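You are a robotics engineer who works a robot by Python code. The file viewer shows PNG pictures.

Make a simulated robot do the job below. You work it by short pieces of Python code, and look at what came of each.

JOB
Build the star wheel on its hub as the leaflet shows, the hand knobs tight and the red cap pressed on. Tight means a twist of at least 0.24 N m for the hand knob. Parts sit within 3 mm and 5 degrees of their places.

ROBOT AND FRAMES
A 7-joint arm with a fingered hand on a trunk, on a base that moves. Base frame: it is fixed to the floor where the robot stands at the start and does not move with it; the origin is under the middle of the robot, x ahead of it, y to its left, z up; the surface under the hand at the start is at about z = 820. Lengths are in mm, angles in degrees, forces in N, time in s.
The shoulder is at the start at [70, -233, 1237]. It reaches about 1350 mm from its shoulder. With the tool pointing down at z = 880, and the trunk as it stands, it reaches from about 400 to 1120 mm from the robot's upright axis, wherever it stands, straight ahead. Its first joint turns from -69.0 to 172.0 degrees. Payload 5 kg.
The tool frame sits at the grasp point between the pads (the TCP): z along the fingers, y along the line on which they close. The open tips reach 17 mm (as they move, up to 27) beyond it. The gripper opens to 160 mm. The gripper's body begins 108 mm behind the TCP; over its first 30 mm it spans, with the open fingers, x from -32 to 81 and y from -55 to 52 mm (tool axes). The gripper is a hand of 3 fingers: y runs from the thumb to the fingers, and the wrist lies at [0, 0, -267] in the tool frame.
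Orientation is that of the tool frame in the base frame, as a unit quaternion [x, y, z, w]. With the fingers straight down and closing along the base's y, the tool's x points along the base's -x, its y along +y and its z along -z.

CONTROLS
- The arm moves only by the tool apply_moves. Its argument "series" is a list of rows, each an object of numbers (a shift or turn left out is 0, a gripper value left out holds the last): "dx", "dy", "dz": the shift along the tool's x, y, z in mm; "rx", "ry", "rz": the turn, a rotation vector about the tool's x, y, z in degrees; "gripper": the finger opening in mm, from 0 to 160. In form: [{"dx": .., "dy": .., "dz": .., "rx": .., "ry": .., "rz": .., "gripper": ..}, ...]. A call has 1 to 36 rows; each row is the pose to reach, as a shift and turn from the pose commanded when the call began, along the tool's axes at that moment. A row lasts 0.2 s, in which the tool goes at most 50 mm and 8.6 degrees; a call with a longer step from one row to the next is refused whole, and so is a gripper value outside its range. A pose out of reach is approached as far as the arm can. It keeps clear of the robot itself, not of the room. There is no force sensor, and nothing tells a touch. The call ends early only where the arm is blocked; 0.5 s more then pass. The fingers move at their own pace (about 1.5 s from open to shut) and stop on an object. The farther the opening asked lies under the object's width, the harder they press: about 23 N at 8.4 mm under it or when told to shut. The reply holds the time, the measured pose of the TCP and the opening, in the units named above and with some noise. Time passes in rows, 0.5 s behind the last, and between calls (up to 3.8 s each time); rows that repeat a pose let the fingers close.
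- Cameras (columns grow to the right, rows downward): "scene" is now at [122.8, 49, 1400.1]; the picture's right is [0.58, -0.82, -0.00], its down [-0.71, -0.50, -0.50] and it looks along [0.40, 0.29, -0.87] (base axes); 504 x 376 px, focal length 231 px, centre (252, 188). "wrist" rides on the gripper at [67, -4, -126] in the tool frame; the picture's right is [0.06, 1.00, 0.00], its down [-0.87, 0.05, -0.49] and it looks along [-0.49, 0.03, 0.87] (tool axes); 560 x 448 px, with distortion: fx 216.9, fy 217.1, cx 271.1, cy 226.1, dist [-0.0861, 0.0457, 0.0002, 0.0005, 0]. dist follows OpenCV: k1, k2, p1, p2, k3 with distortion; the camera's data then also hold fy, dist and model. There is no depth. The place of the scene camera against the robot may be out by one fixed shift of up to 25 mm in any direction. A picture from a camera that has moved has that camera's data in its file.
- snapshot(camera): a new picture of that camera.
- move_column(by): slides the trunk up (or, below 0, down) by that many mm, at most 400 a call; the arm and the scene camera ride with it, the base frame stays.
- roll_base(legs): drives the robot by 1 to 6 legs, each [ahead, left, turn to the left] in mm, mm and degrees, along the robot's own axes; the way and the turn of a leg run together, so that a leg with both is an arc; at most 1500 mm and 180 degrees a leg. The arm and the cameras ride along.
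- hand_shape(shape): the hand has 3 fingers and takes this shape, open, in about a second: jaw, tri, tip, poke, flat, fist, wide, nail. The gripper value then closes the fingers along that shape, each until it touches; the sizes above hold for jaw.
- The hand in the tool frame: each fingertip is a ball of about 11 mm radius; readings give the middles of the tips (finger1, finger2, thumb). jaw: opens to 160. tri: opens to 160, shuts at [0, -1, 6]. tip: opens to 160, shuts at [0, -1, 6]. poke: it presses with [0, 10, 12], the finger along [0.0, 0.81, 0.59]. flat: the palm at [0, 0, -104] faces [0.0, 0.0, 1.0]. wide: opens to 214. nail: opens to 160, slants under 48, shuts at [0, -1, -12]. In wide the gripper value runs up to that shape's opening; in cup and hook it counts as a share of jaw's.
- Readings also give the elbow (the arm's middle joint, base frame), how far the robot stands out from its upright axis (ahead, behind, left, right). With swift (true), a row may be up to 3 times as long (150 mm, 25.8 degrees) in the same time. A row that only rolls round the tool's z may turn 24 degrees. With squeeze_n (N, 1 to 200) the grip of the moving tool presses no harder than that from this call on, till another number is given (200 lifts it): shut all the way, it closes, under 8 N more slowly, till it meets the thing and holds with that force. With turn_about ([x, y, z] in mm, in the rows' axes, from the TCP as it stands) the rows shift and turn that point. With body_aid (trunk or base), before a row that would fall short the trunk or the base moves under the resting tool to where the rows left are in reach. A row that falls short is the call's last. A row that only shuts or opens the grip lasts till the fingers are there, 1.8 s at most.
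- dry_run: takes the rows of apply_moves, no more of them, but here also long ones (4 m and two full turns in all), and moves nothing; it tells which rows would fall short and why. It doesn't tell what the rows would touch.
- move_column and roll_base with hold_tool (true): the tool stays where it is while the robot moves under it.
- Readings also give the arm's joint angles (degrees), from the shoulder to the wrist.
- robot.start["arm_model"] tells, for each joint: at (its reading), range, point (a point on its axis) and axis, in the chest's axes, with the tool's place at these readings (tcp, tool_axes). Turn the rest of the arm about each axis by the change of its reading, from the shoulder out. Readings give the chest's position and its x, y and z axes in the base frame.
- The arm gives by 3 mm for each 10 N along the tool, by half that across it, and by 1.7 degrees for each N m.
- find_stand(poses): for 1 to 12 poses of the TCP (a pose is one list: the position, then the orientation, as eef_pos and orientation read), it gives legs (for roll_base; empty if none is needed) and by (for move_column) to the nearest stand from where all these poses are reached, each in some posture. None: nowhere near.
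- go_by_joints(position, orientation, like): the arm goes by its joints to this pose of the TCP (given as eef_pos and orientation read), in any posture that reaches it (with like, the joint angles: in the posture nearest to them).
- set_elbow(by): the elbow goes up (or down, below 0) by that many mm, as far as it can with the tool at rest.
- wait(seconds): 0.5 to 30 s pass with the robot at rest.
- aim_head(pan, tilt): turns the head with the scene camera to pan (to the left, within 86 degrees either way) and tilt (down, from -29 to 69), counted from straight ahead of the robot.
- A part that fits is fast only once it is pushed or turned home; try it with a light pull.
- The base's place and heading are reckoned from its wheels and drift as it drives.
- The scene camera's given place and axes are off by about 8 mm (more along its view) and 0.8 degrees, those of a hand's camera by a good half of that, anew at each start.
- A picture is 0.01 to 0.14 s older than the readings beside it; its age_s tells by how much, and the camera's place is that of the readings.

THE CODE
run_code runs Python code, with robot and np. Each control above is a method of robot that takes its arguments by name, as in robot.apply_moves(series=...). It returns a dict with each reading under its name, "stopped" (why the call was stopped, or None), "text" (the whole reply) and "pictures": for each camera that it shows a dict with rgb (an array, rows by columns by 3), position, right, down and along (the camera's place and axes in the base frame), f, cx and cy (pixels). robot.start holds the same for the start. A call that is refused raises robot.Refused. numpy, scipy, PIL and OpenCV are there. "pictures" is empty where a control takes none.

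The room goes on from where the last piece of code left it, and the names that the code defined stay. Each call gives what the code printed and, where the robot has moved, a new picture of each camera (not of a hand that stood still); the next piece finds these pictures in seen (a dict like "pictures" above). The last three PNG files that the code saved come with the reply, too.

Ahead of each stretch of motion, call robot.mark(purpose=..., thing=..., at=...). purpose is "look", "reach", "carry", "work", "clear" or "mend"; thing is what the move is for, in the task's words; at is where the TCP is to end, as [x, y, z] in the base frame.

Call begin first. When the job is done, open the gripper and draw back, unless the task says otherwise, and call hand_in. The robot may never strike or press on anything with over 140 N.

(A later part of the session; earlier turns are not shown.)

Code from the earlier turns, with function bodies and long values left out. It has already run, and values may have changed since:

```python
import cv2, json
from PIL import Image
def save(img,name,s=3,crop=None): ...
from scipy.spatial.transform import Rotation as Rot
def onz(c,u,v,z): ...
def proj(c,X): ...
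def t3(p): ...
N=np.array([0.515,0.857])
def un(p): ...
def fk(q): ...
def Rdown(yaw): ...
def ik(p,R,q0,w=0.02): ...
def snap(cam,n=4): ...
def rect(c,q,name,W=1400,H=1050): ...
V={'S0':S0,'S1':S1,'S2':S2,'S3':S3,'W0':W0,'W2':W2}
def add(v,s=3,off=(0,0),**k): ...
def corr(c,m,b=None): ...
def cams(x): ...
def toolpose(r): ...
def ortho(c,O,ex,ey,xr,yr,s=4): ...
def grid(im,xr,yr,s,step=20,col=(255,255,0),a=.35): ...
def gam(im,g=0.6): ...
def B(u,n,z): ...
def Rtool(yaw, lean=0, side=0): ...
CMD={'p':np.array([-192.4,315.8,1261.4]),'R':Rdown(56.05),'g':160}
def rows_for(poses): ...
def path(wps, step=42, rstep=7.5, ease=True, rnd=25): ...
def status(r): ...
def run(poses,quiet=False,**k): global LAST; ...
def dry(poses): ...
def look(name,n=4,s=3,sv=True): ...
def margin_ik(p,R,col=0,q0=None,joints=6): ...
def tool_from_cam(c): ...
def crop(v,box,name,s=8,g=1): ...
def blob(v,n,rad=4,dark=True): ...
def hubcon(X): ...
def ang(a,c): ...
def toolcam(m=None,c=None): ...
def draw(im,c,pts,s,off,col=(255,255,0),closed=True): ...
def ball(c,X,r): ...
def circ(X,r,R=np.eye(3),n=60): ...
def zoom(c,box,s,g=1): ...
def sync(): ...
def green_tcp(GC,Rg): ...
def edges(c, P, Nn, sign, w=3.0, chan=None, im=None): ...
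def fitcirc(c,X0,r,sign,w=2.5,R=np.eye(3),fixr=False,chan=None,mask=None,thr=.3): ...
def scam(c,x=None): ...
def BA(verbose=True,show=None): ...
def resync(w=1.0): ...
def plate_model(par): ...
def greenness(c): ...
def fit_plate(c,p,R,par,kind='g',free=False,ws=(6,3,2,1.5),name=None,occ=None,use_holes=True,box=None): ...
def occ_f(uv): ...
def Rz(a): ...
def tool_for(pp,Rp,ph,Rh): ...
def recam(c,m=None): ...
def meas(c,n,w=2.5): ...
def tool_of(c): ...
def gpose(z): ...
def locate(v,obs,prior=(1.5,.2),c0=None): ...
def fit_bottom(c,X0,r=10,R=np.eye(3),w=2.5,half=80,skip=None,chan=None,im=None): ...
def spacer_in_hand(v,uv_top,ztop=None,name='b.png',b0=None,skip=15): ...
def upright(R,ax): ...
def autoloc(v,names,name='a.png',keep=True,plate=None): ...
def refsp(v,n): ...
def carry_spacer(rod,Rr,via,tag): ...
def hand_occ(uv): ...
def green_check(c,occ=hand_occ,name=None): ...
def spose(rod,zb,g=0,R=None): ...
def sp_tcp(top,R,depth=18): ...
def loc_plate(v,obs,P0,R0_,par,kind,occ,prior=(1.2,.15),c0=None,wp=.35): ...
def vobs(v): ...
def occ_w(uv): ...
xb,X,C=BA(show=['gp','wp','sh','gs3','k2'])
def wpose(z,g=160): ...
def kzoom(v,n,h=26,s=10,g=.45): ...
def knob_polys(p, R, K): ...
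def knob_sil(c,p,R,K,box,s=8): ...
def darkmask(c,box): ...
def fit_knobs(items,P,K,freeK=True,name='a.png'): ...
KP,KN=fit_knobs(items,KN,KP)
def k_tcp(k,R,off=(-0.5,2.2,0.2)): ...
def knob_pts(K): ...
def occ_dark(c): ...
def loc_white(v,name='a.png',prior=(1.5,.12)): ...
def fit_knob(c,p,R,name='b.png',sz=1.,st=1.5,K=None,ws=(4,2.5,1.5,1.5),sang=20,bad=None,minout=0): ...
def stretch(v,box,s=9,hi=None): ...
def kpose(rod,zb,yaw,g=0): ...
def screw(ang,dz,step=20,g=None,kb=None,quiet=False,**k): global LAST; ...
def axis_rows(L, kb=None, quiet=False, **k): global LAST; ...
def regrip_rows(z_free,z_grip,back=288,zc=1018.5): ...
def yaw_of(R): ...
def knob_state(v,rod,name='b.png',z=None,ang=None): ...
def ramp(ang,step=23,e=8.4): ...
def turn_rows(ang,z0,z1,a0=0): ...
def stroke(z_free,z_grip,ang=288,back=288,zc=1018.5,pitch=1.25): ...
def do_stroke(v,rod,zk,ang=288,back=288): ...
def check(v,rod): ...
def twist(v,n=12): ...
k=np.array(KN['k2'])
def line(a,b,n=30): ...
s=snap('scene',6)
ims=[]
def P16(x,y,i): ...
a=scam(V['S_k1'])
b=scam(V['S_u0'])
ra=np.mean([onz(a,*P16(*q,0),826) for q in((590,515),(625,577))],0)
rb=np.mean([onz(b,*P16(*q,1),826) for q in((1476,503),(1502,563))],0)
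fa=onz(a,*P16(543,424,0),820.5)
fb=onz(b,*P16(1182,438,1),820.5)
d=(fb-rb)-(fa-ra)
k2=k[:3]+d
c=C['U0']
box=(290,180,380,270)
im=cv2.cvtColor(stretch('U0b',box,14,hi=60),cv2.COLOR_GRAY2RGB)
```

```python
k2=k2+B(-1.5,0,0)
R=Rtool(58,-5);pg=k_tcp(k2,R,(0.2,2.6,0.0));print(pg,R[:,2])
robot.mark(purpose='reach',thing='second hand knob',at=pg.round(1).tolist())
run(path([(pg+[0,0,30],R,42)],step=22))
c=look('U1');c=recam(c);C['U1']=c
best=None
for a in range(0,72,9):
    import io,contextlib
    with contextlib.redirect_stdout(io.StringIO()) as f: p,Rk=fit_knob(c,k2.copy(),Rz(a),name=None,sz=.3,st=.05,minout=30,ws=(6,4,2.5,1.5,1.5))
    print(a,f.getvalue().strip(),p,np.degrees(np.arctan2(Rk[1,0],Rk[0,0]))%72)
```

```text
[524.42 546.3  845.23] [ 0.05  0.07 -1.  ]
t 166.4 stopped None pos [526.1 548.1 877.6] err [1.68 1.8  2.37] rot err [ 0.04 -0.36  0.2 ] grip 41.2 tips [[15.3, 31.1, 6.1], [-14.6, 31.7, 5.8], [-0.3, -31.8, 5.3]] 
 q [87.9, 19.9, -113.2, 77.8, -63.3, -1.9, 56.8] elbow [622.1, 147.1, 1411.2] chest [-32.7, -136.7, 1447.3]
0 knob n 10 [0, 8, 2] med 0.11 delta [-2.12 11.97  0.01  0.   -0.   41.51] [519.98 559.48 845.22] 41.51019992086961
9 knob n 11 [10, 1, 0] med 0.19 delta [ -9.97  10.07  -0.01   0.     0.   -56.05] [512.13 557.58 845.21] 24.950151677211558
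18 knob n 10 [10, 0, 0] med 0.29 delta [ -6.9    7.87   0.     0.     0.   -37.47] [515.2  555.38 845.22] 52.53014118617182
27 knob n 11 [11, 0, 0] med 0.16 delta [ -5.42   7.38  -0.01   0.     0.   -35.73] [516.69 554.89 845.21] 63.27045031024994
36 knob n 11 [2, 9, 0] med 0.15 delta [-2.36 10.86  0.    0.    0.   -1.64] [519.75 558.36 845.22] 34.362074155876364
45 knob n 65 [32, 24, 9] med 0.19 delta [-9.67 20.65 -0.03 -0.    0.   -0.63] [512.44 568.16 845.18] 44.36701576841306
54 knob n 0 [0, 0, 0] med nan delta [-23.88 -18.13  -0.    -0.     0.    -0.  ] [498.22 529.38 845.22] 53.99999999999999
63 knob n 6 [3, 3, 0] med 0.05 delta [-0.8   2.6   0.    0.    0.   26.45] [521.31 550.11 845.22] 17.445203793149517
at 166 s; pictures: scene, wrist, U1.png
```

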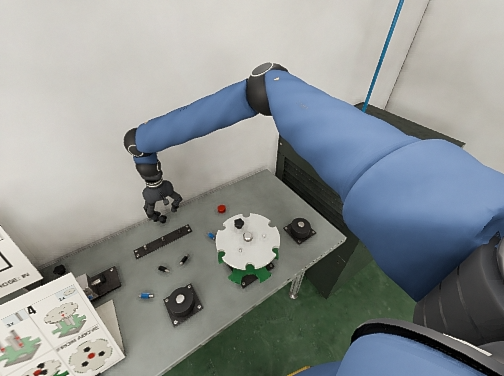

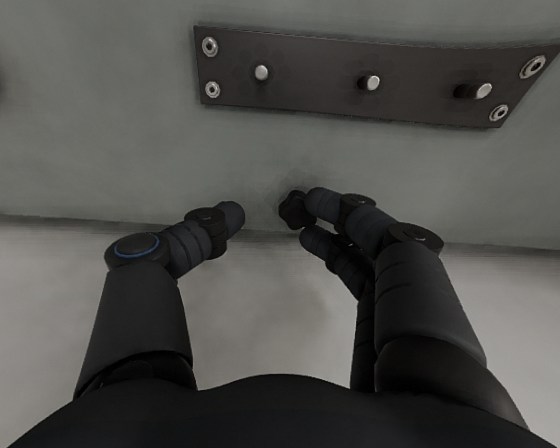

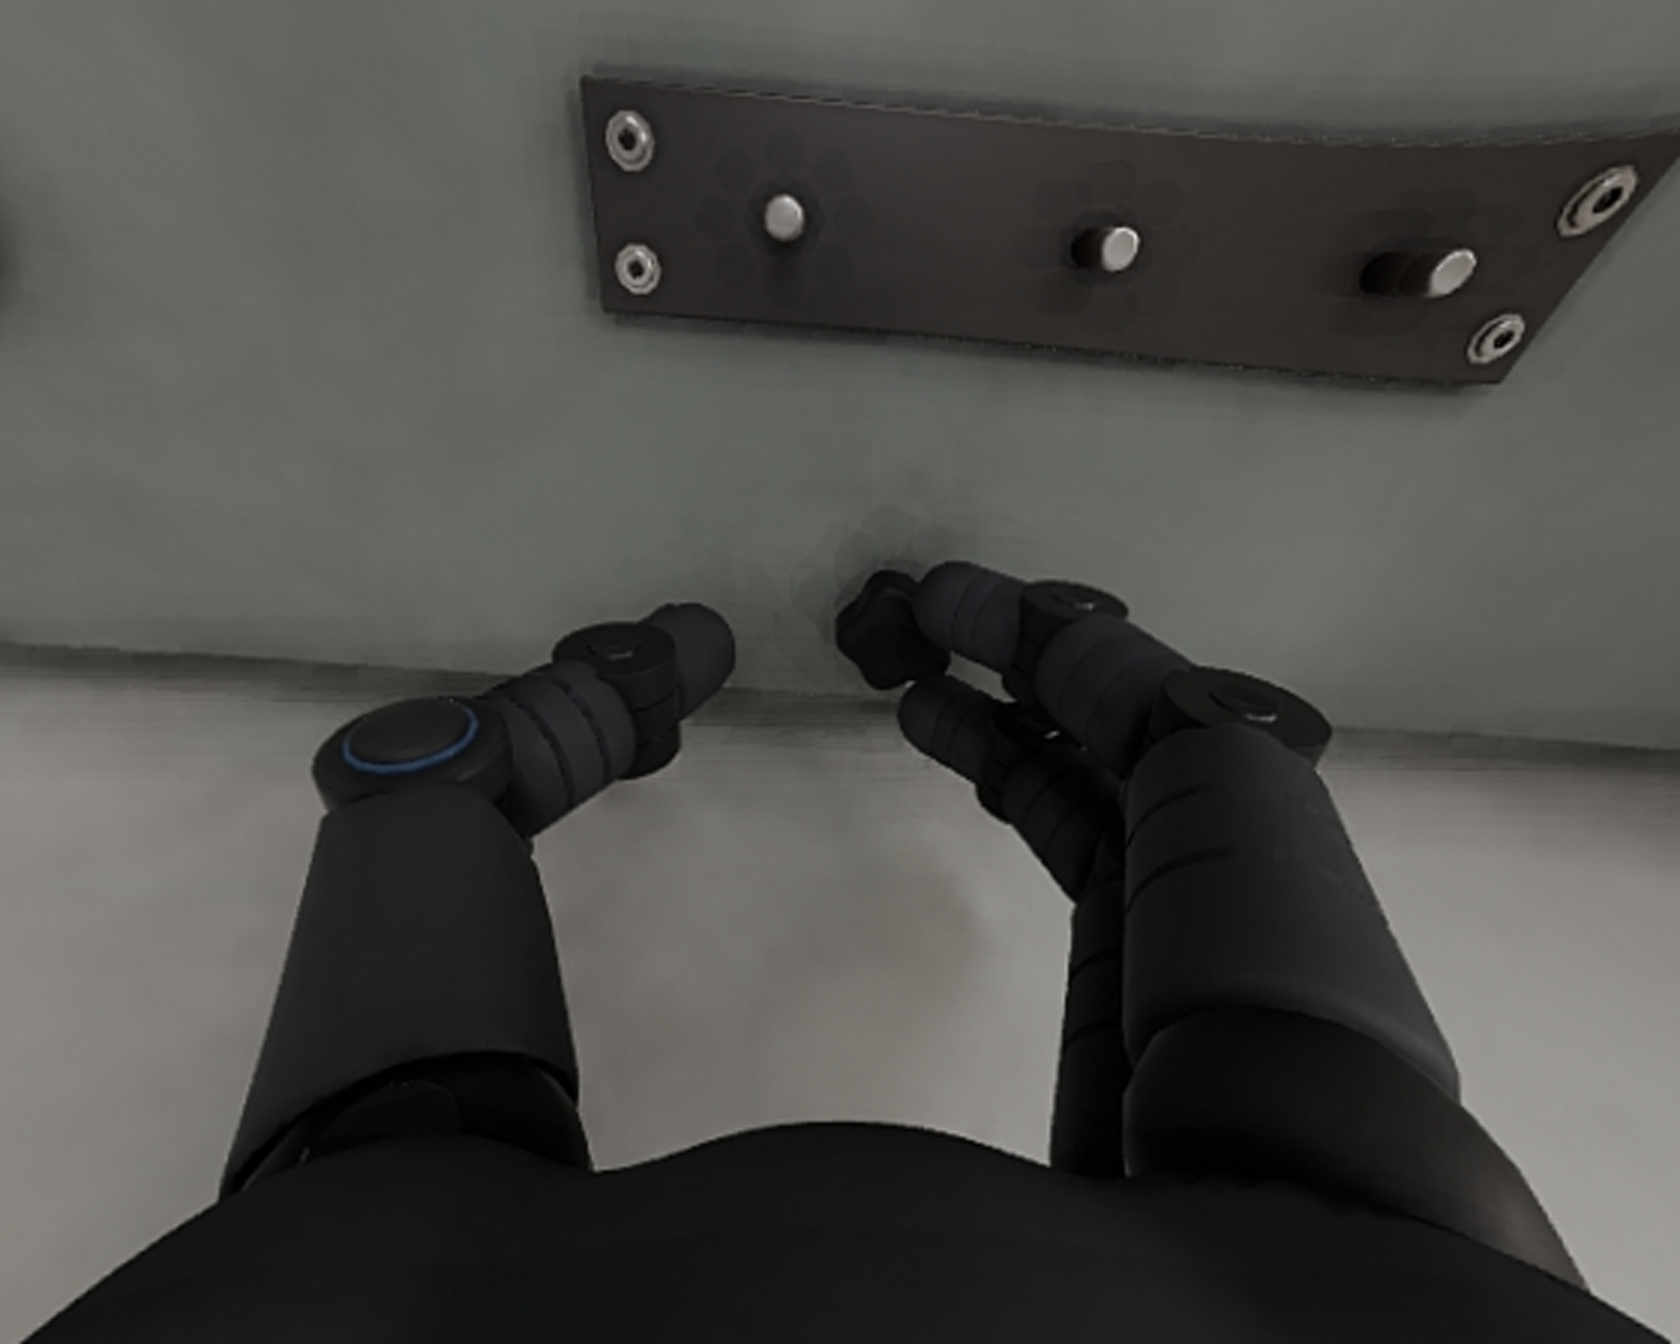

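```python
p1,Rk=fit_knob(C['U1'],np.array([512.4,568.2,845.22]),Rz(44.4),name='b1.png',sz=.3,st=.05,minout=30)
LAST=robot.wait(seconds=0.7);print(LAST['clock'])
c=look('U2',sv=False);c=recam(c);C['U2']=c
p2,Rk=fit_knob(c,p1.copy(),Rk,name='b2.png',sz=.3,st=.05,minout=30,ws=(6,4,2.5,1.5,1.5));print(p1,p2,un(p2))
pt,Rt=tool_of(c);print(pt-CMD['p'],Rt.T@(p2-pt))
print([un(onz(c,u/3,v/3,820.5)) for u,v in((100,652),(750,690),(850,697),(1500,738))])
```

```text
knob n 66 [32, 25, 9] med 0.19 delta [ 0.03 -0.07 -0.02 -0.    0.    0.1 ]
167.1
 knob n 66 [33, 25, 8] med 0.16 delta [-0.16 -0.24  0.08 -0.    0.    0.03]
[512.43 568.13 845.2 ] [512.27 567.89 845.28] [146.55 750.5  845.28]
[0.78 0.89 3.05] [-7.66 21.93 33.84]
[array([417.02, 784.98, 820.5 ]), array([190.28, 788.36, 820.5 ]), array([155.59, 789.4 , 820.5 ]), array([-87.98, 794.83, 820.5 ])]
at 167 s; pictures: scene, wrist, b1.png, b2.png
```

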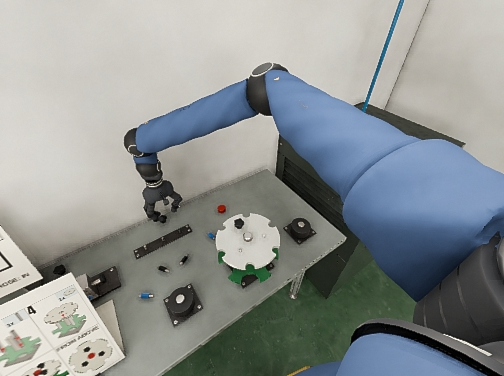

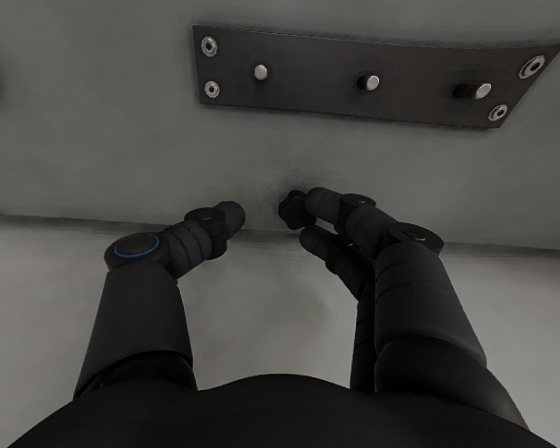

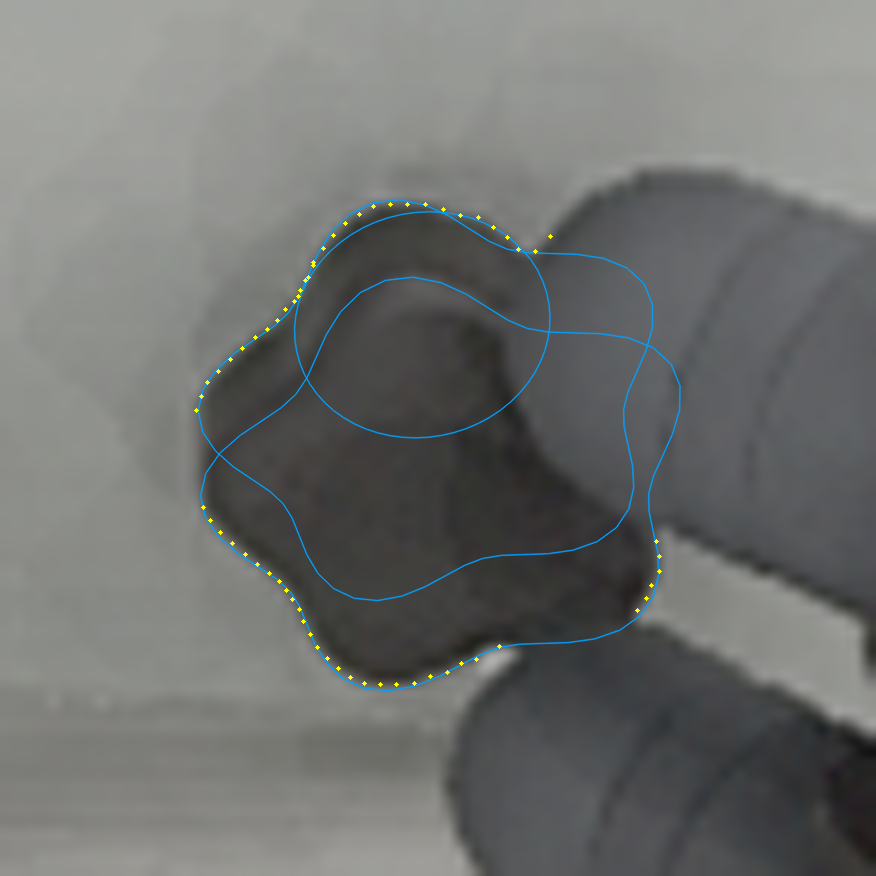

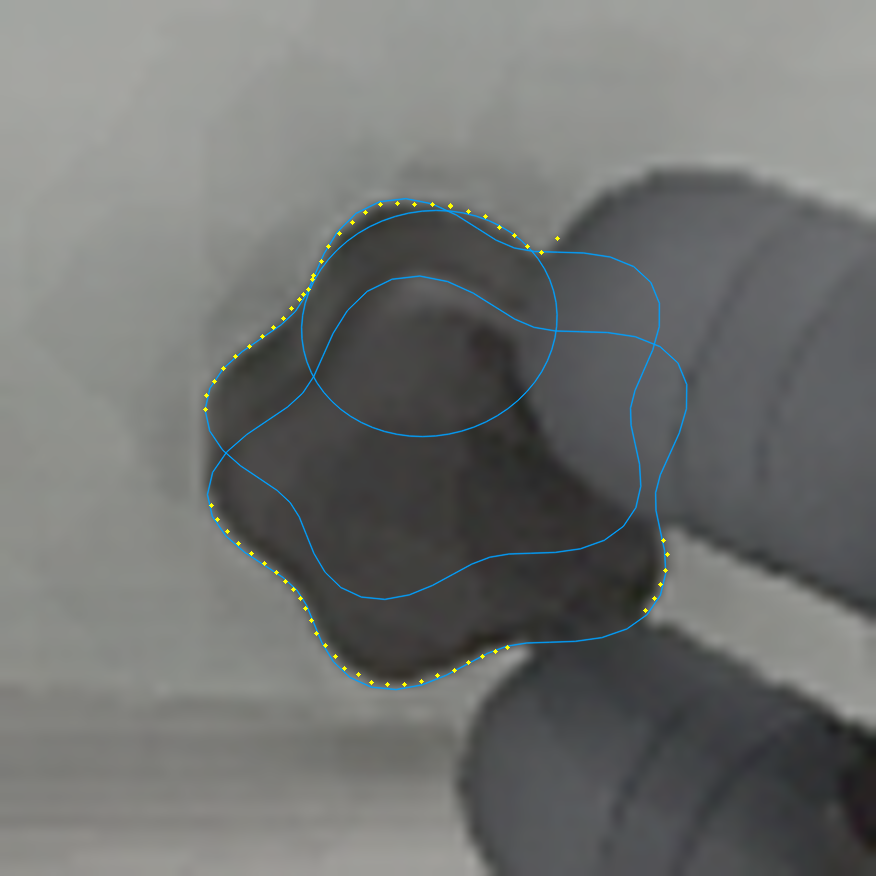

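```python
print(list(X.keys()))
k2=p2.copy();R=Rtool(58,-7);lag=np.array([.6,.7,2.4]);pg=k_tcp(k2,R,(0.6,2.6,-0.2))-lag
robot.mark(purpose='reach',thing='second hand knob',at=pg.round(1).tolist())
run(path([(pg+[0,0,24]-2*np.array(N if len(N)==3 else [*N,0]),R,42,18),(pg,R,42,11)]))
c=look('U3',sv=False);c=recam(c);C['U3']=c
p3,Rk=fit_knob(c,k2.copy(),Rk,name='b2.png',sz=.3,st=.05,minout=22,ws=(6,4,2.5,1.5,1.5));pt,Rt=tool_of(c);print(p3,pt-CMD['p'],Rt.T@(p3-pt))
```

```text
['apL', 'apR', 'bs1', 'bs2', 'bs3', 'bs4', 'cap', 'cs', 'fA', 'fB', 'fC', 'gA', 'gB', 'gC', 'gc', 'gp', 'gs1', 'gs2', 'gs3', 'k1', 'k2', 'k3', 'lb', 'lc', 'lcL', 'lf', 'rA', 'rB', 'rC', 'rs1', 'rs2', 'rs3', 'rs4', 'sh', 'sp1', 'sp2', 'sp3', 'wA', 'wB', 'wC', 'wc', 'wp']
t 168.5 stopped None pos [514.2 566.1 845.7] err [-0.   -0.24  2.95] rot err [ 0.08 -0.31  0.25] grip 41.2 tips [[15.3, 31.1, 6.1], [-14.6, 31.7, 5.8], [-0.3, -31.8, 5.3]] 
 q [85.3, 17.7, -113.4, 74.8, -61.0, -4.4, 56.2] elbow [606.5, 163.0, 1387.5] chest [-32.7, -136.6, 1447.3]
 knob n 66 [35, 22, 9] med 0.23 delta [-0.52 -0.29 -0.84 -0.01  0.01 -0.43]
[511.75 567.6  844.44] [-0.25 -0.44  1.93] [-0.27  2.78  0.27]
at 169 s; pictures: scene, wrist, b2.png
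```

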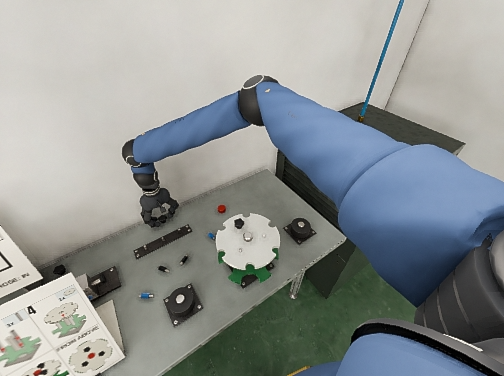

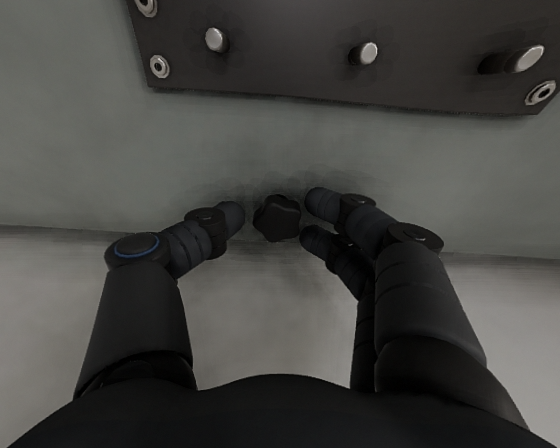

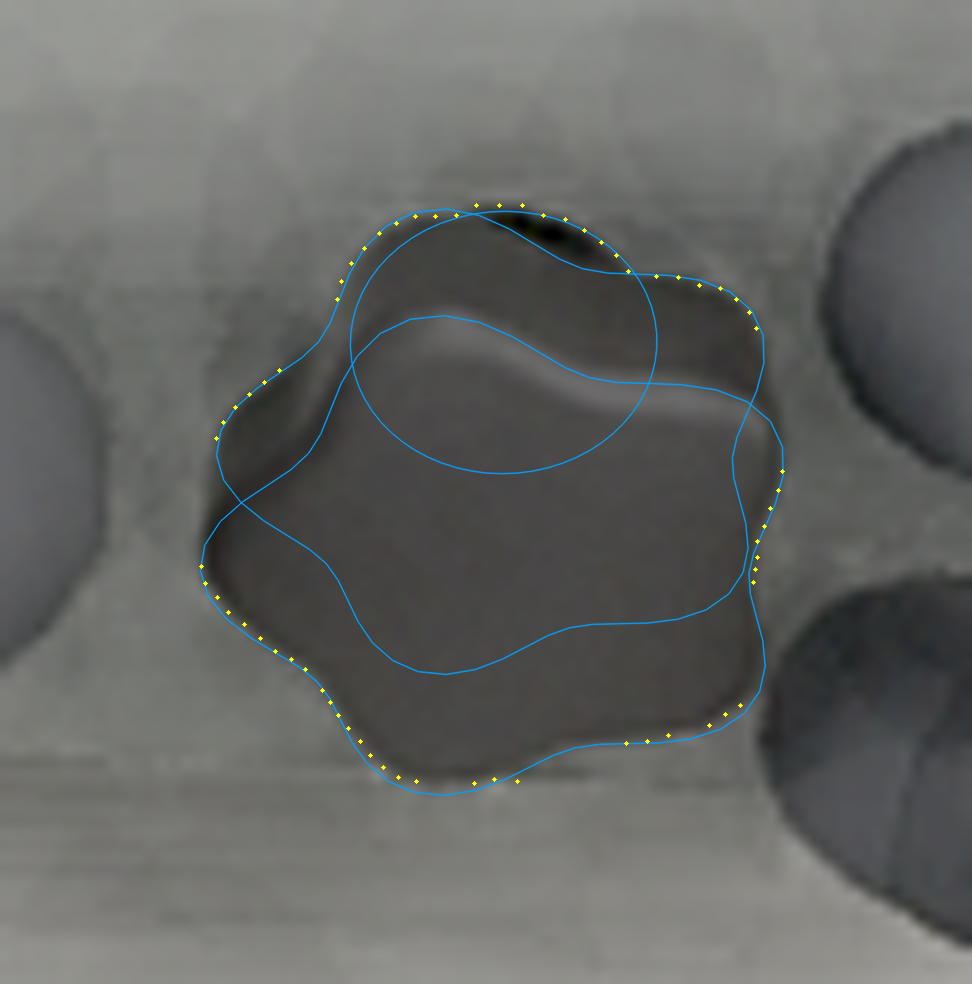

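```python
ktop_t=Rt.T@(p3-pt);kR_t=Rt.T@Rk
run([(CMD['p'],CMD['R'],0)])
c=look('U4',n=8,sv=False);c=recam(c);C['U4']=c
p4,Rk4=fit_knob(c,p3.copy(),Rk,name='b2.png',sz=.3,st=.05,minout=30,ws=(4,2.5,1.5,1.5));pt,Rt=tool_of(c);print(p4,pt-CMD['p'],Rt.T@(p4-pt),Rt.T@[0,0,1])
p5,Rk5=fit_knob(c,p4.copy(),Rk4,name='b3.png',sz=.3,st=3,minout=30,ws=(2.5,1.5,1.5))
p5,Rk5=fit_knob(C['U3'],p3.copy(),Rk,name=None,sz=.3,st=3,minout=22,ws=(2.5,1.5,1.5))
```

```text
t 170.0 stopped None pos [514.4 565.9 845.7] err [ 0.2  -0.44  2.95] rot err [ 0.08 -0.31  0.25] grip 25.3 tips [[14.4, 22.9, 6.1], [-15.4, 19.6, 4.7], [0.3, -23.3, 4.4]] 
 q [85.3, 17.7, -113.4, 74.9, -61.0, -4.5, 56.2] elbow [608.1, 158.1, 1387.1] chest [-32.7, -136.7, 1447.3]
 knob n 37 [24, 8, 5] med 0.17 delta [ 0.72 -0.    0.56 -0.   -0.    1.75]
[512.47 567.6  845.  ] [-0.02 -0.57  1.98] [-0.68  2.42 -0.19] [-0.13 -0.   -0.99]
 knob n 38 [22, 9, 7] med 0.17 delta [-0.52 -0.06  0.03 -3.58 -1.76 -0.97]
 knob n 72 [40, 22, 10] med 0.17 delta [ 0.08  0.39 -0.21 -1.71  1.08 -0.35]
at 170 s; pictures: scene, wrist, b2.png, b3.png
```

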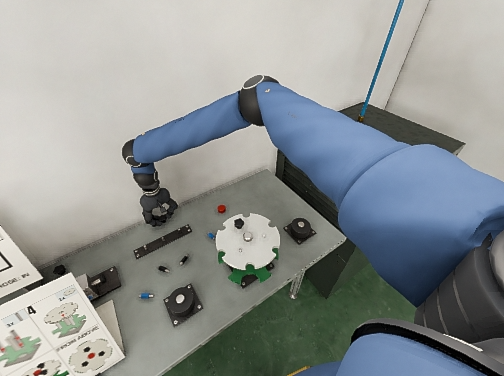

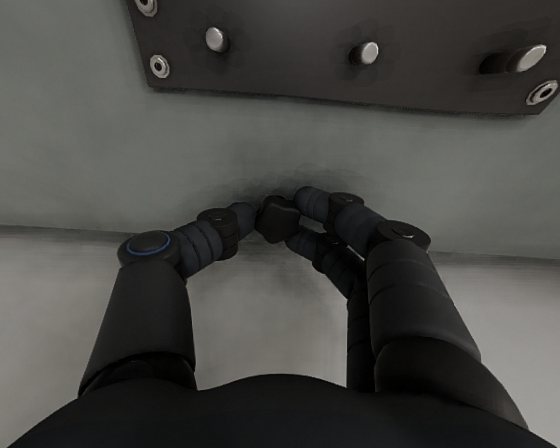

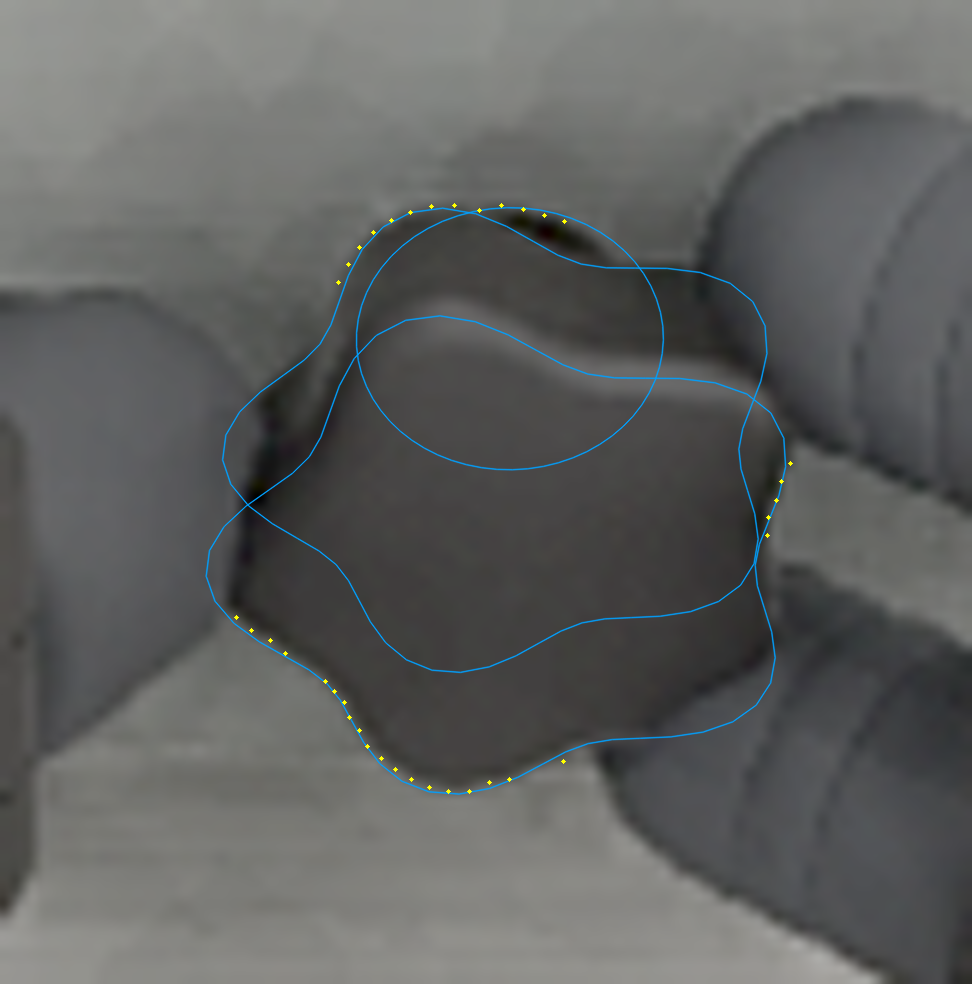

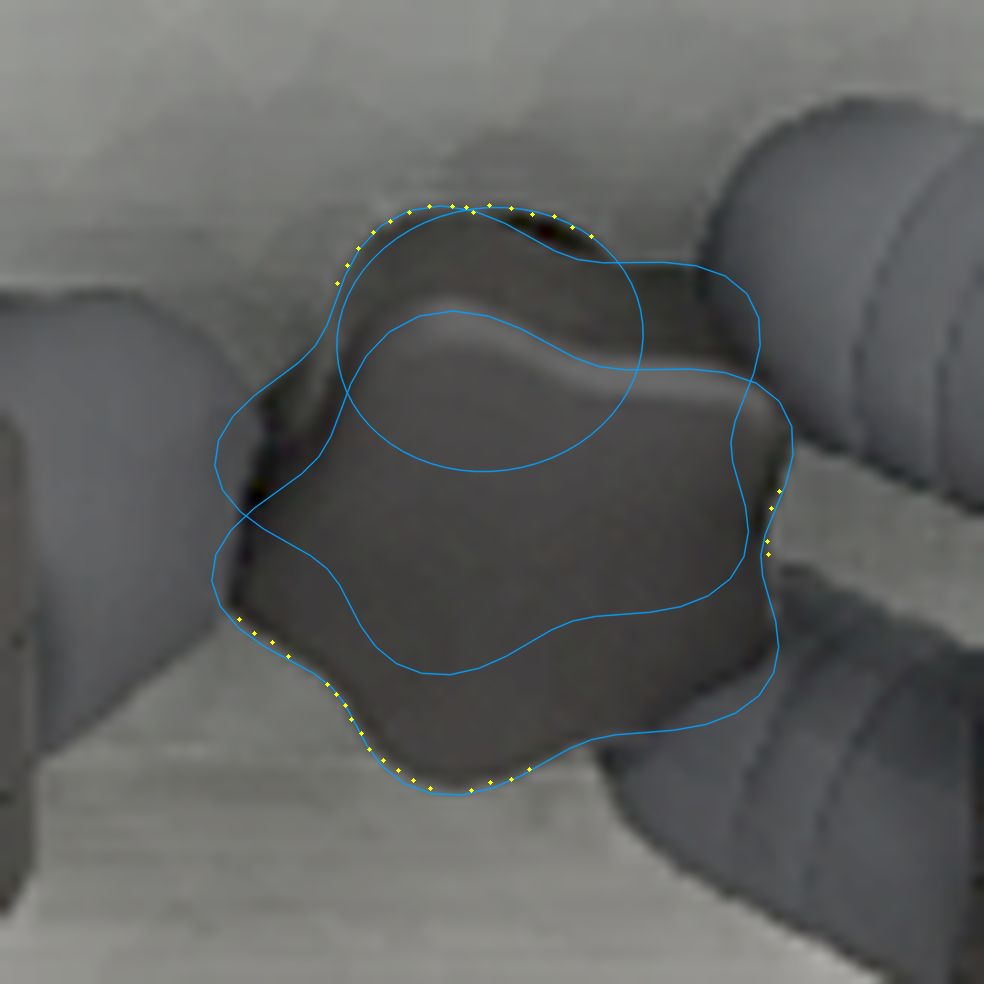

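```python
KT2=Rt.T@(p4-pt);KR2=Rt.T@Rk4;KB2=KT2+KR2@[0,0,-24.7];print(KB2)
rod=X['rC']+[-.15,-.1,0];Nv=B(0,1,0);Uv=B(1,0,0)
def kp(rod,zb,yaw,lean,side,kb,g=0):
    R=Rtool(yaw,lean,side);return (np.r_[rod[:2],zb]-R@kb,R,g)
p0=CMD['p']
w=[(p0+[0,0,12],None,0,12),(p0+[0,0,50]-18*Nv,None,0,30),(p0+[0,0,125]-80*Nv+10*Uv,Rtool(70,-7),0),((485,350,1062),Rtool(150,-7),0),((497,150,1066),Rtool(255,-7),0),kp(rod,1022,285,-7,0,KB2),kp(rod,998,294,-7,0,KB2)+(14,)]
P=path(w,step=42,rstep=16);print(len(P))
print(robot.dry_run(series=rows_for(P))['text'])
print(margin_ik(P[-1][0],P[-1][1],200,np.array([107,48,-123,128,-67,-4,-160.])))
```

```text
[ 2.43  2.49 24.31]
21
would fall short: row 16, 17, 18, 19, 20, 21 (row 16: joint 5, 7 at its end (1 is at the shoulder); short by 8.0 mm and 85.0 degrees; another posture of the arm reaches the last pose; with body_aid the robot looks for a place from which the rows are in reach)
fingertips at the last pose, as now bent (base frame): [[516.0, 122.0, 1016.0], [524.0, 94.0, 1020.0], [480.0, 90.0, 1019.0]]
(array([ 114.14,   49.95, -131.1 ,  135.12,  -70.16,   -1.66, -159.01]), np.float64(8.877626917013515), np.float64(0.0009052038599946252), array([ 734.7 , -145.01, 1571.28]))
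at 170 s; pictures: scene, wrist
```

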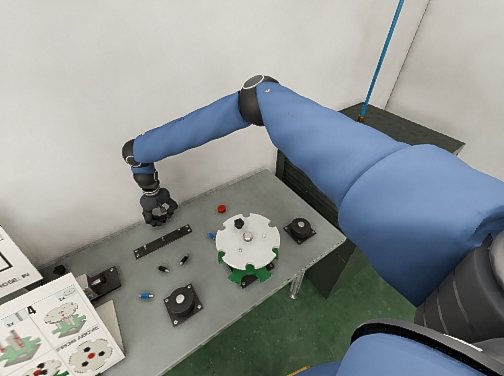

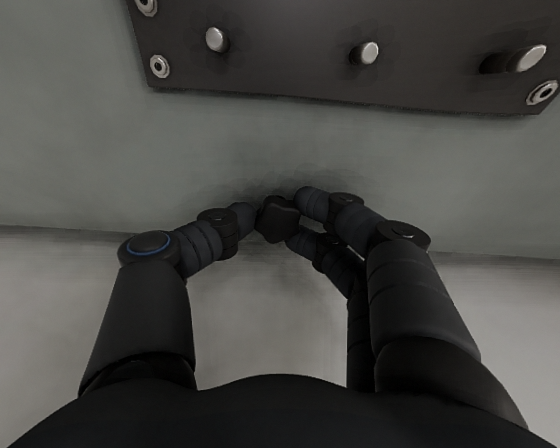

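```python
def rows_for(poses):
    p0,R0_=CMD['p'],CMD['R'];rows=[];prev=np.zeros(3)
    for p,R,g in poses:
        d=R0_.T@(p-p0);rv=np.degrees(Rot.from_matrix(R0_.T@R).as_rotvec());a=np.linalg.norm(rv)
        if a>1e-6:
            alt=rv*(1-360/a)
            if np.linalg.norm(alt-prev)<np.linalg.norm(rv-prev): rv=alt
        prev=rv
        row=dict(dx=d[0],dy=d[1],dz=d[2],rx=rv[0],ry=rv[1],rz=rv[2]);row={k:round(float(v),3) for k,v in row.items()}
        if g is not None: row['gripper']=round(float(g),2)
        rows.append(row)
    return rows
dry(P)
for r_,(p,R,g) in zip(rows_for(P),P): print(un(p).round(0),round(yaw_of(R)%360),r_['rx'],r_['ry'],r_['rz'])
```

```text
every row is in reach
fingertips at the last pose, as now bent (base frame): [[516.0, 122.0, 1016.0], [524.0, 94.0, 1020.0], [480.0, 90.0, 1019.0]]
[149. 750. 849.] 58 0.0 0.0 0.0
[149. 744. 868.] 58 0.0 0.0 0.0
[149. 730. 895.] 58 -0.053 -0.0 -0.428
[154. 703. 927.] 64 -0.677 0.0 -5.512
[158. 677. 959.] 69 -1.301 0.0 -10.595
[170. 652. 982.] 82 -2.899 0.0 -23.614
[ 185.  628. 1000.] 98 -4.838 0.0 -39.401
[ 201.  605. 1019.] 114 -6.776 -0.0 -55.189
[ 216.  581. 1038.] 130 -8.715 0.0 -70.977
[ 231.  557. 1057.] 145 -10.653 -0.0 -86.765
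[ 248.  532. 1062.] 161 -12.592 0.0 -102.552
[ 265.  507. 1063.] 177 -14.53 -0.0 -118.34
[ 282.  482. 1064.] 193 -16.469 -0.0 -134.128
[ 299.  457. 1064.] 209 -18.407 0.0 -149.916
[ 316.  432. 1065.] 225 -20.346 -0.0 -165.703
[ 333.  407. 1065.] 241 -22.284 -0.0 -181.491
[ 350.  382. 1065.] 257 -24.223 0.0 -197.279
[ 366.  361. 1054.] 273 -26.161 0.0 -213.067
[ 377.  344. 1043.] 286 -27.807 0.0 -226.471
[ 378.  344. 1029.] 291 -28.443 0.0 -231.651
[ 378.  344. 1022.] 294 -28.761 0.0 -234.241
at 170 s; pictures: scene, wrist
```

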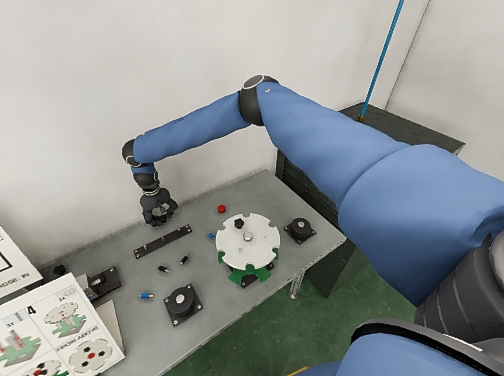

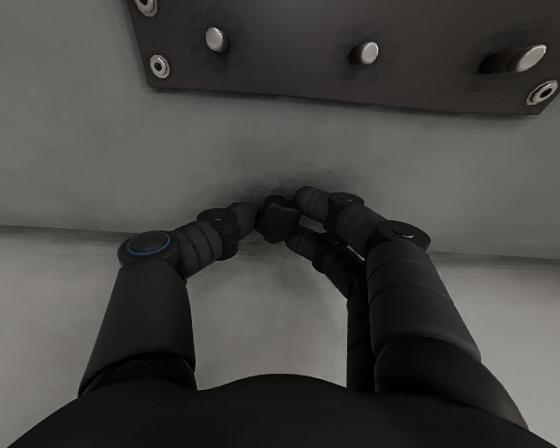

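```python
w[-1]=kp(rod,999,294,-7,0,KB2)+(12,)
P=path(w,step=42,rstep=16)
robot.mark(purpose='carry',thing='second hand knob',at=kp(rod,987,294,-7,0,KB2)[0].round(1).tolist())
run(P,swift=True)
c=look('U5',n=8);pt,Rt=loc_white('U5',None)
p,Rk=fit_knob(C['U5'],pt+Rt@KT2,Rt@KR2,name='b2.png',sz=.5,st=3,minout=40,ws=(4,2.5,1.5,1.5))
print('axis',Rk[:,2],'bottom-rod',p+Rk@[0,0,-24.7]-rod,'top in tool',Rt.T@(p-pt))
p,Rk=fit_knob(C['U5'],pt+Rt@KT2,Rt@KR2,name='b3.png',sz=.5,st=.05,minout=40,ws=(4,2.5,1.5,1.5))
print('axis',Rk[:,2],'bottom-rod',p+Rk@[0,0,-24.7]-rod,'top in tool',Rt.T@(p-pt))
```

```text
t 175.1 stopped None pos [ 498.6   99.5 1023.9] err [-2.07 -0.48  0.47] rot err [ 0.43 -0.25 -0.11] grip 24.6 tips [[14.4, 22.9, 6.1], [-15.4, 19.6, 4.7], [0.3, -23.3, 4.4]] 
 q [113.5, 49.2, -131.2, 136.0, -69.8, -3.2, -157.4] elbow [733.4, -135.5, 1578.7] chest [-32.3, -140.0, 1447.1]
 loc U5 [ 0.77  1.42 -0.59  0.22  0.02  0.02] n 67 med 0.08 {}
 tool-cmd [-0.23 -0.79  0.38] [ 0.51 -0.24  0.11]
 knob n 55 [26, 20, 9] med 0.19 delta [ 0.39  0.42  0.24 -3.05 -1.28 -0.46]
axis [0.04 0.02 1.  ] bottom-rod [-0.92 -0.95  5.42] top in tool [-0.49  2.95 -0.45]
 knob n 50 [23, 18, 9] med 0.23 delta [ 0.05  0.16  0.34 -0.01 -0.01  0.45]
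axis [-0.   -0.01  1.  ] bottom-rod [-0.09 -0.4   5.5 ] top in tool [-0.59  2.54 -0.55]
at 175 s; pictures: scene, wrist, U5.png, b2.png, b3.png
```

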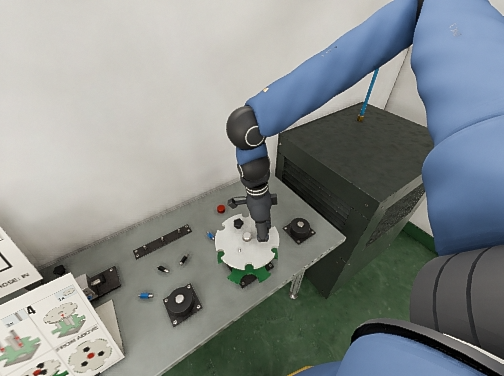

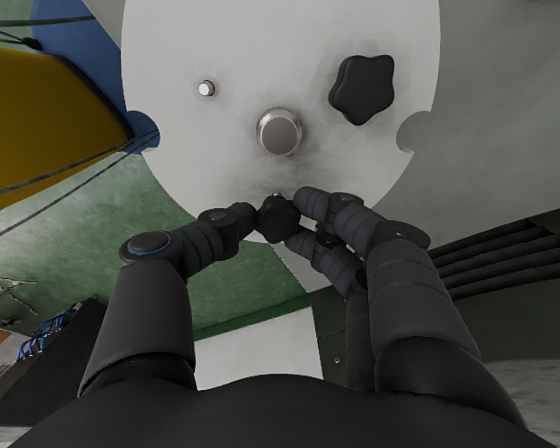

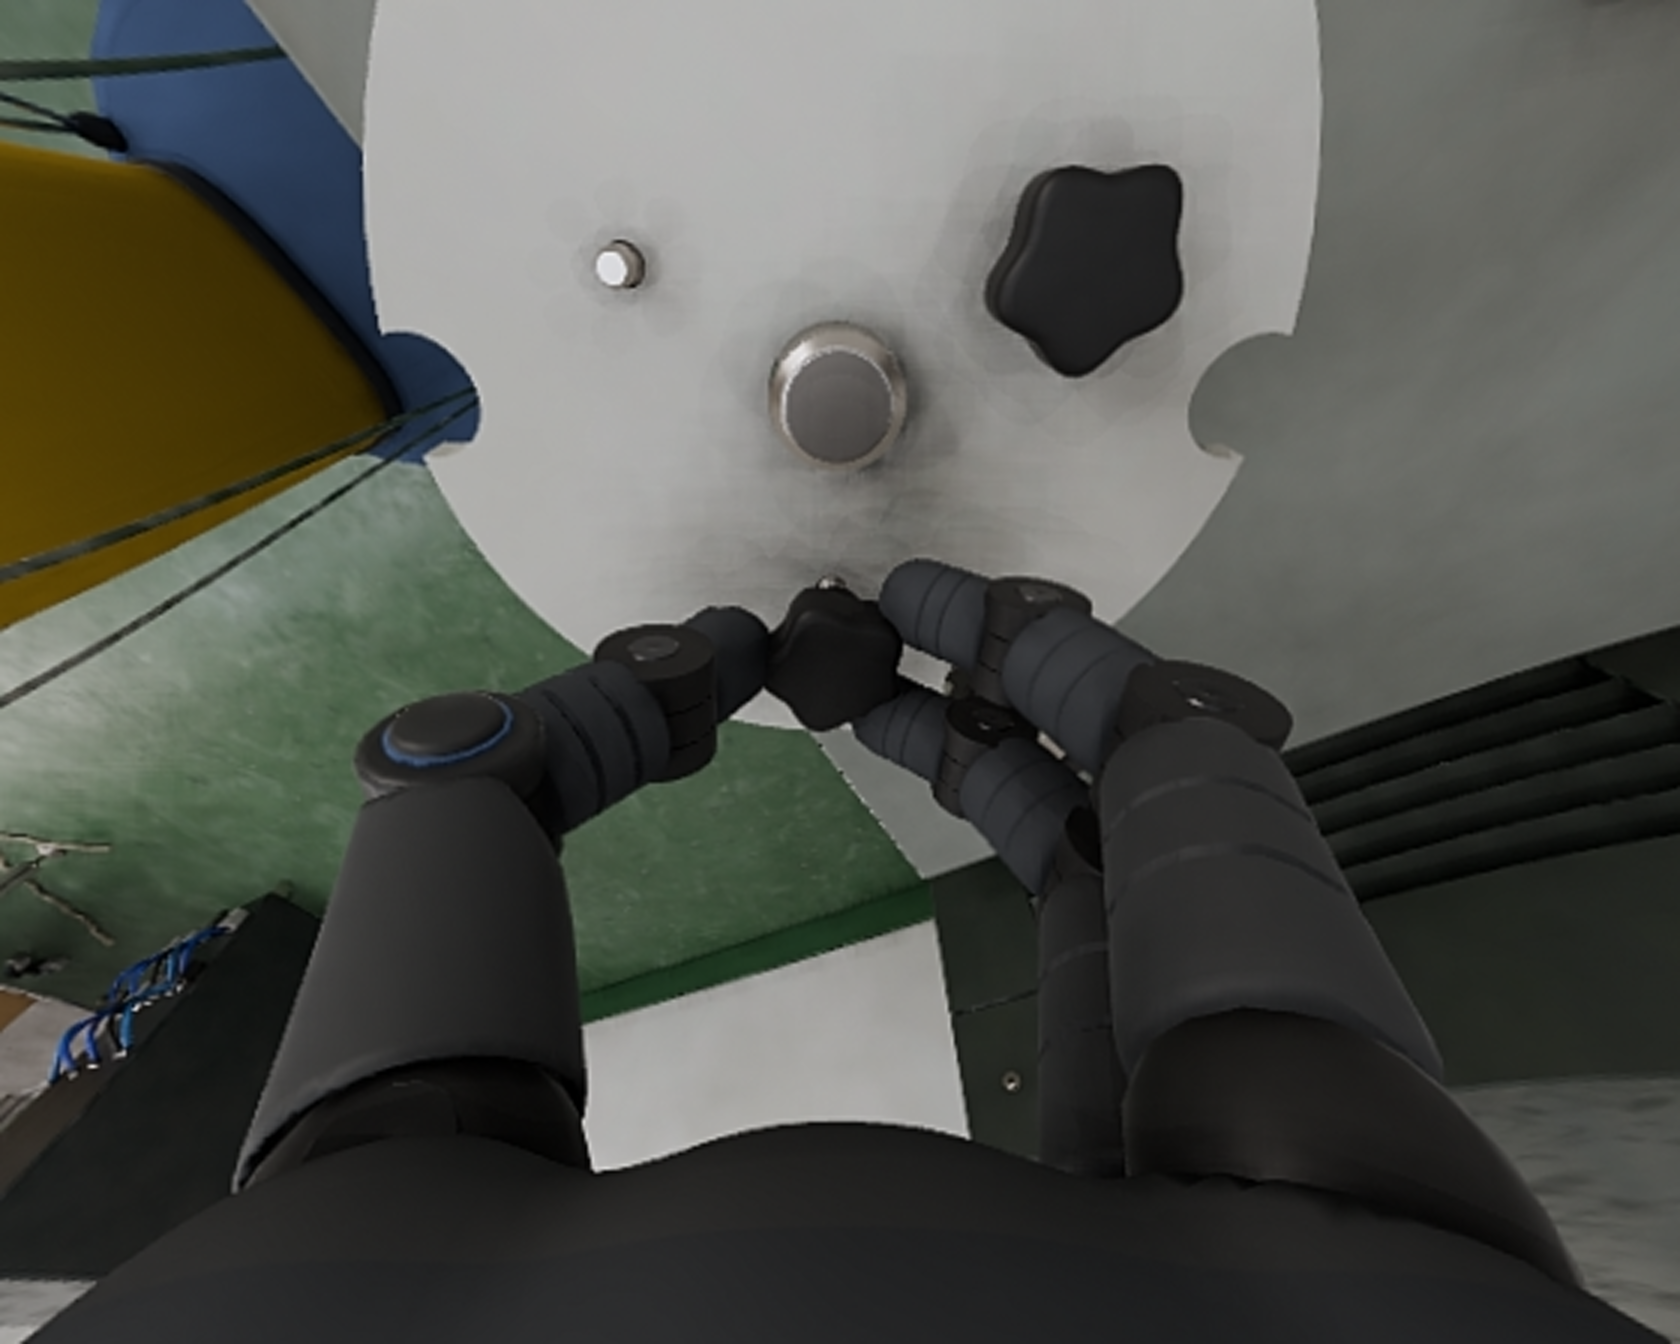

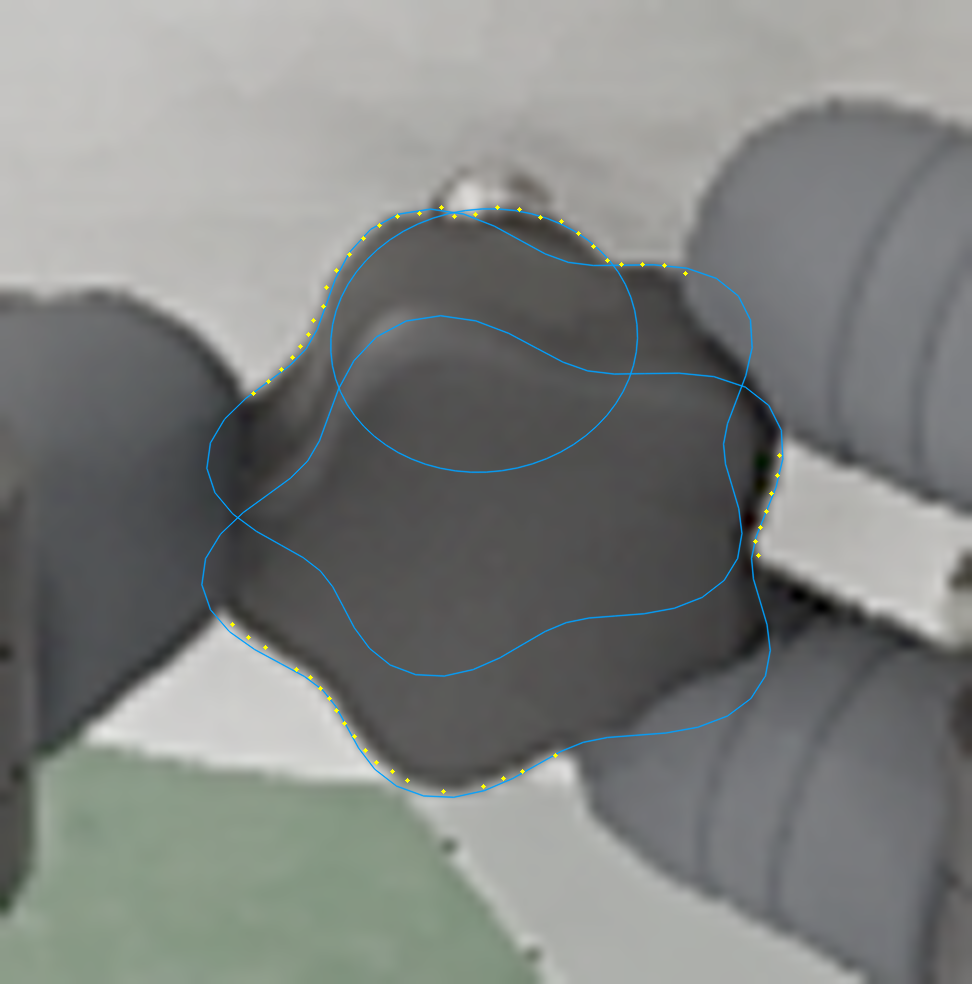

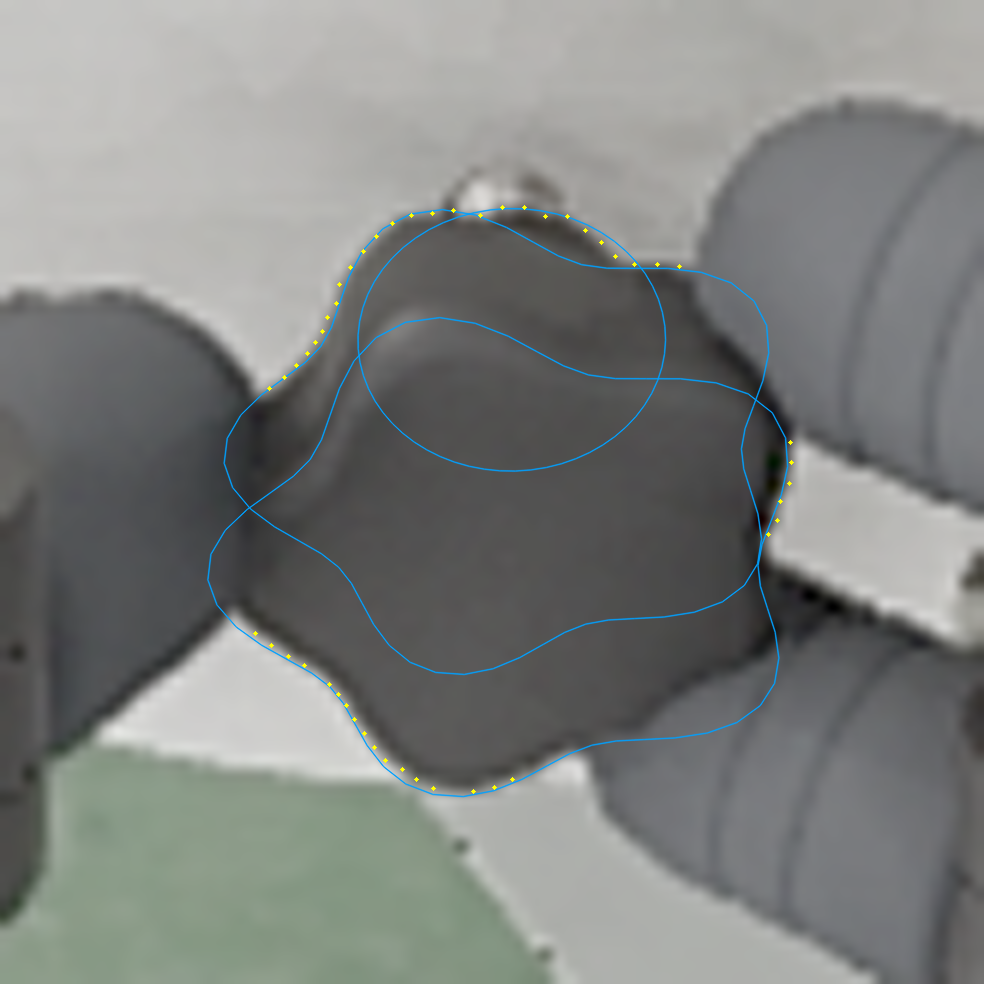

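```python
KR2b=KR2@Rot.from_rotvec(np.radians([-1.5,-2.0,0])).as_matrix()
p,Rk=fit_knob(C['U5'],pt+Rt@KT2,Rt@KR2b,name=None,sz=.5,st=.05,minout=40,ws=(4,2.5,1.5,1.5))
KT2b=Rt.T@(p-pt);KR2b=Rt.T@Rk;KB2=KT2b+KR2b@[0,0,-24.7];print('axis',Rk[:,2],'bottom-rod',p+Rk@[0,0,-24.7]-rod,KB2)
def upright(a): 
    v=np.cross(a,[0,0,1.]);return Rot.from_rotvec(v/np.linalg.norm(v)*np.arcsin(np.linalg.norm(v))).as_matrix()
Rn=upright(Rk[:,2])@CMD['R'];lag=pt-CMD['p'];lag[2]=0;lag*=.7
print('lag',lag,'tool z',Rn[:,2])
def kq(zb,R=Rn): return (np.r_[rod[:2],zb]-R@KB2-lag,R,0)
P=[kq(997.5),kq(996),kq(993.5),kq(991),kq(988.5),kq(986.8)]
run(P)
c=look('U6',n=8,sv=False);pt,Rt=loc_white('U6',None)
p,Rk=fit_knob(C['U6'],pt+Rt@KT2b,Rt@KR2b,name='b3.png',sz=.5,st=.05,minout=40,ws=(4,2.5,1.5,1.5))
print('axis',Rk[:,2],'top',p,'bottom-rod',p+Rk@[0,0,-24.7]-rod,'top in tool',Rt.T@(p-pt))
p_,Rk_=fit_knob(C['U6'],pt+Rt@KT2b,Rt@KR2b,name=None,sz=.5,st=3,minout=40,ws=(4,2.5,1.5,1.5));print(Rk_[:,2])
```

```text
knob n 58 [29, 21, 8] med 0.22 delta [ 0.18  0.57  0.36 -0.    0.01 -0.13]
axis [0.01 0.03 1.  ] bottom-rod [-0.41 -0.97  5.53] [ 2.14  2.07 23.97]
lag [-0.16 -0.55  0.  ] tool z [ 0.06 -0.09 -0.99]
t 176.5 stopped None pos [ 499.   101.2 1015.1] err [-1.77  0.88  4.29] rot err [ 0.31  0.09 -0.05] grip 25.0 tips [[15.0, 21.6, 6.2], [-14.7, 18.4, 5.1], [0.3, -23.3, 4.4]] 
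 q [112.5, 49.7, -131.4, 136.2, -69.2, -5.7, -157.5] elbow [735.3, -140.4, 1569.8] chest [-32.4, -140.5, 1447.4]
 loc U6 [ 0.71 -0.71  0.9   0.13 -0.03  0.07] n 69 med 0.09 {}
 tool-cmd [-0.04 -0.42  3.99] [0.38 0.17 0.05]
 knob n 55 [27, 20, 8] med 0.22 delta [-0.17 -0.09  0.35 -0.    0.01  0.16]
axis [0.01 0.   1.  ] top [ 503.22  100.76 1015.84] bottom-rod [-0.12  0.21 -3.09] top in tool [-0.33  2.64 -0.95]
 knob n 54 [27, 18, 9] med 0.19 delta [ 0.1  -0.32  0.12 -1.88  0.83 -0.18]
[ 0.04 -0.01  1.  ]
at 177 s; pictures: scene, wrist, b3.png
```

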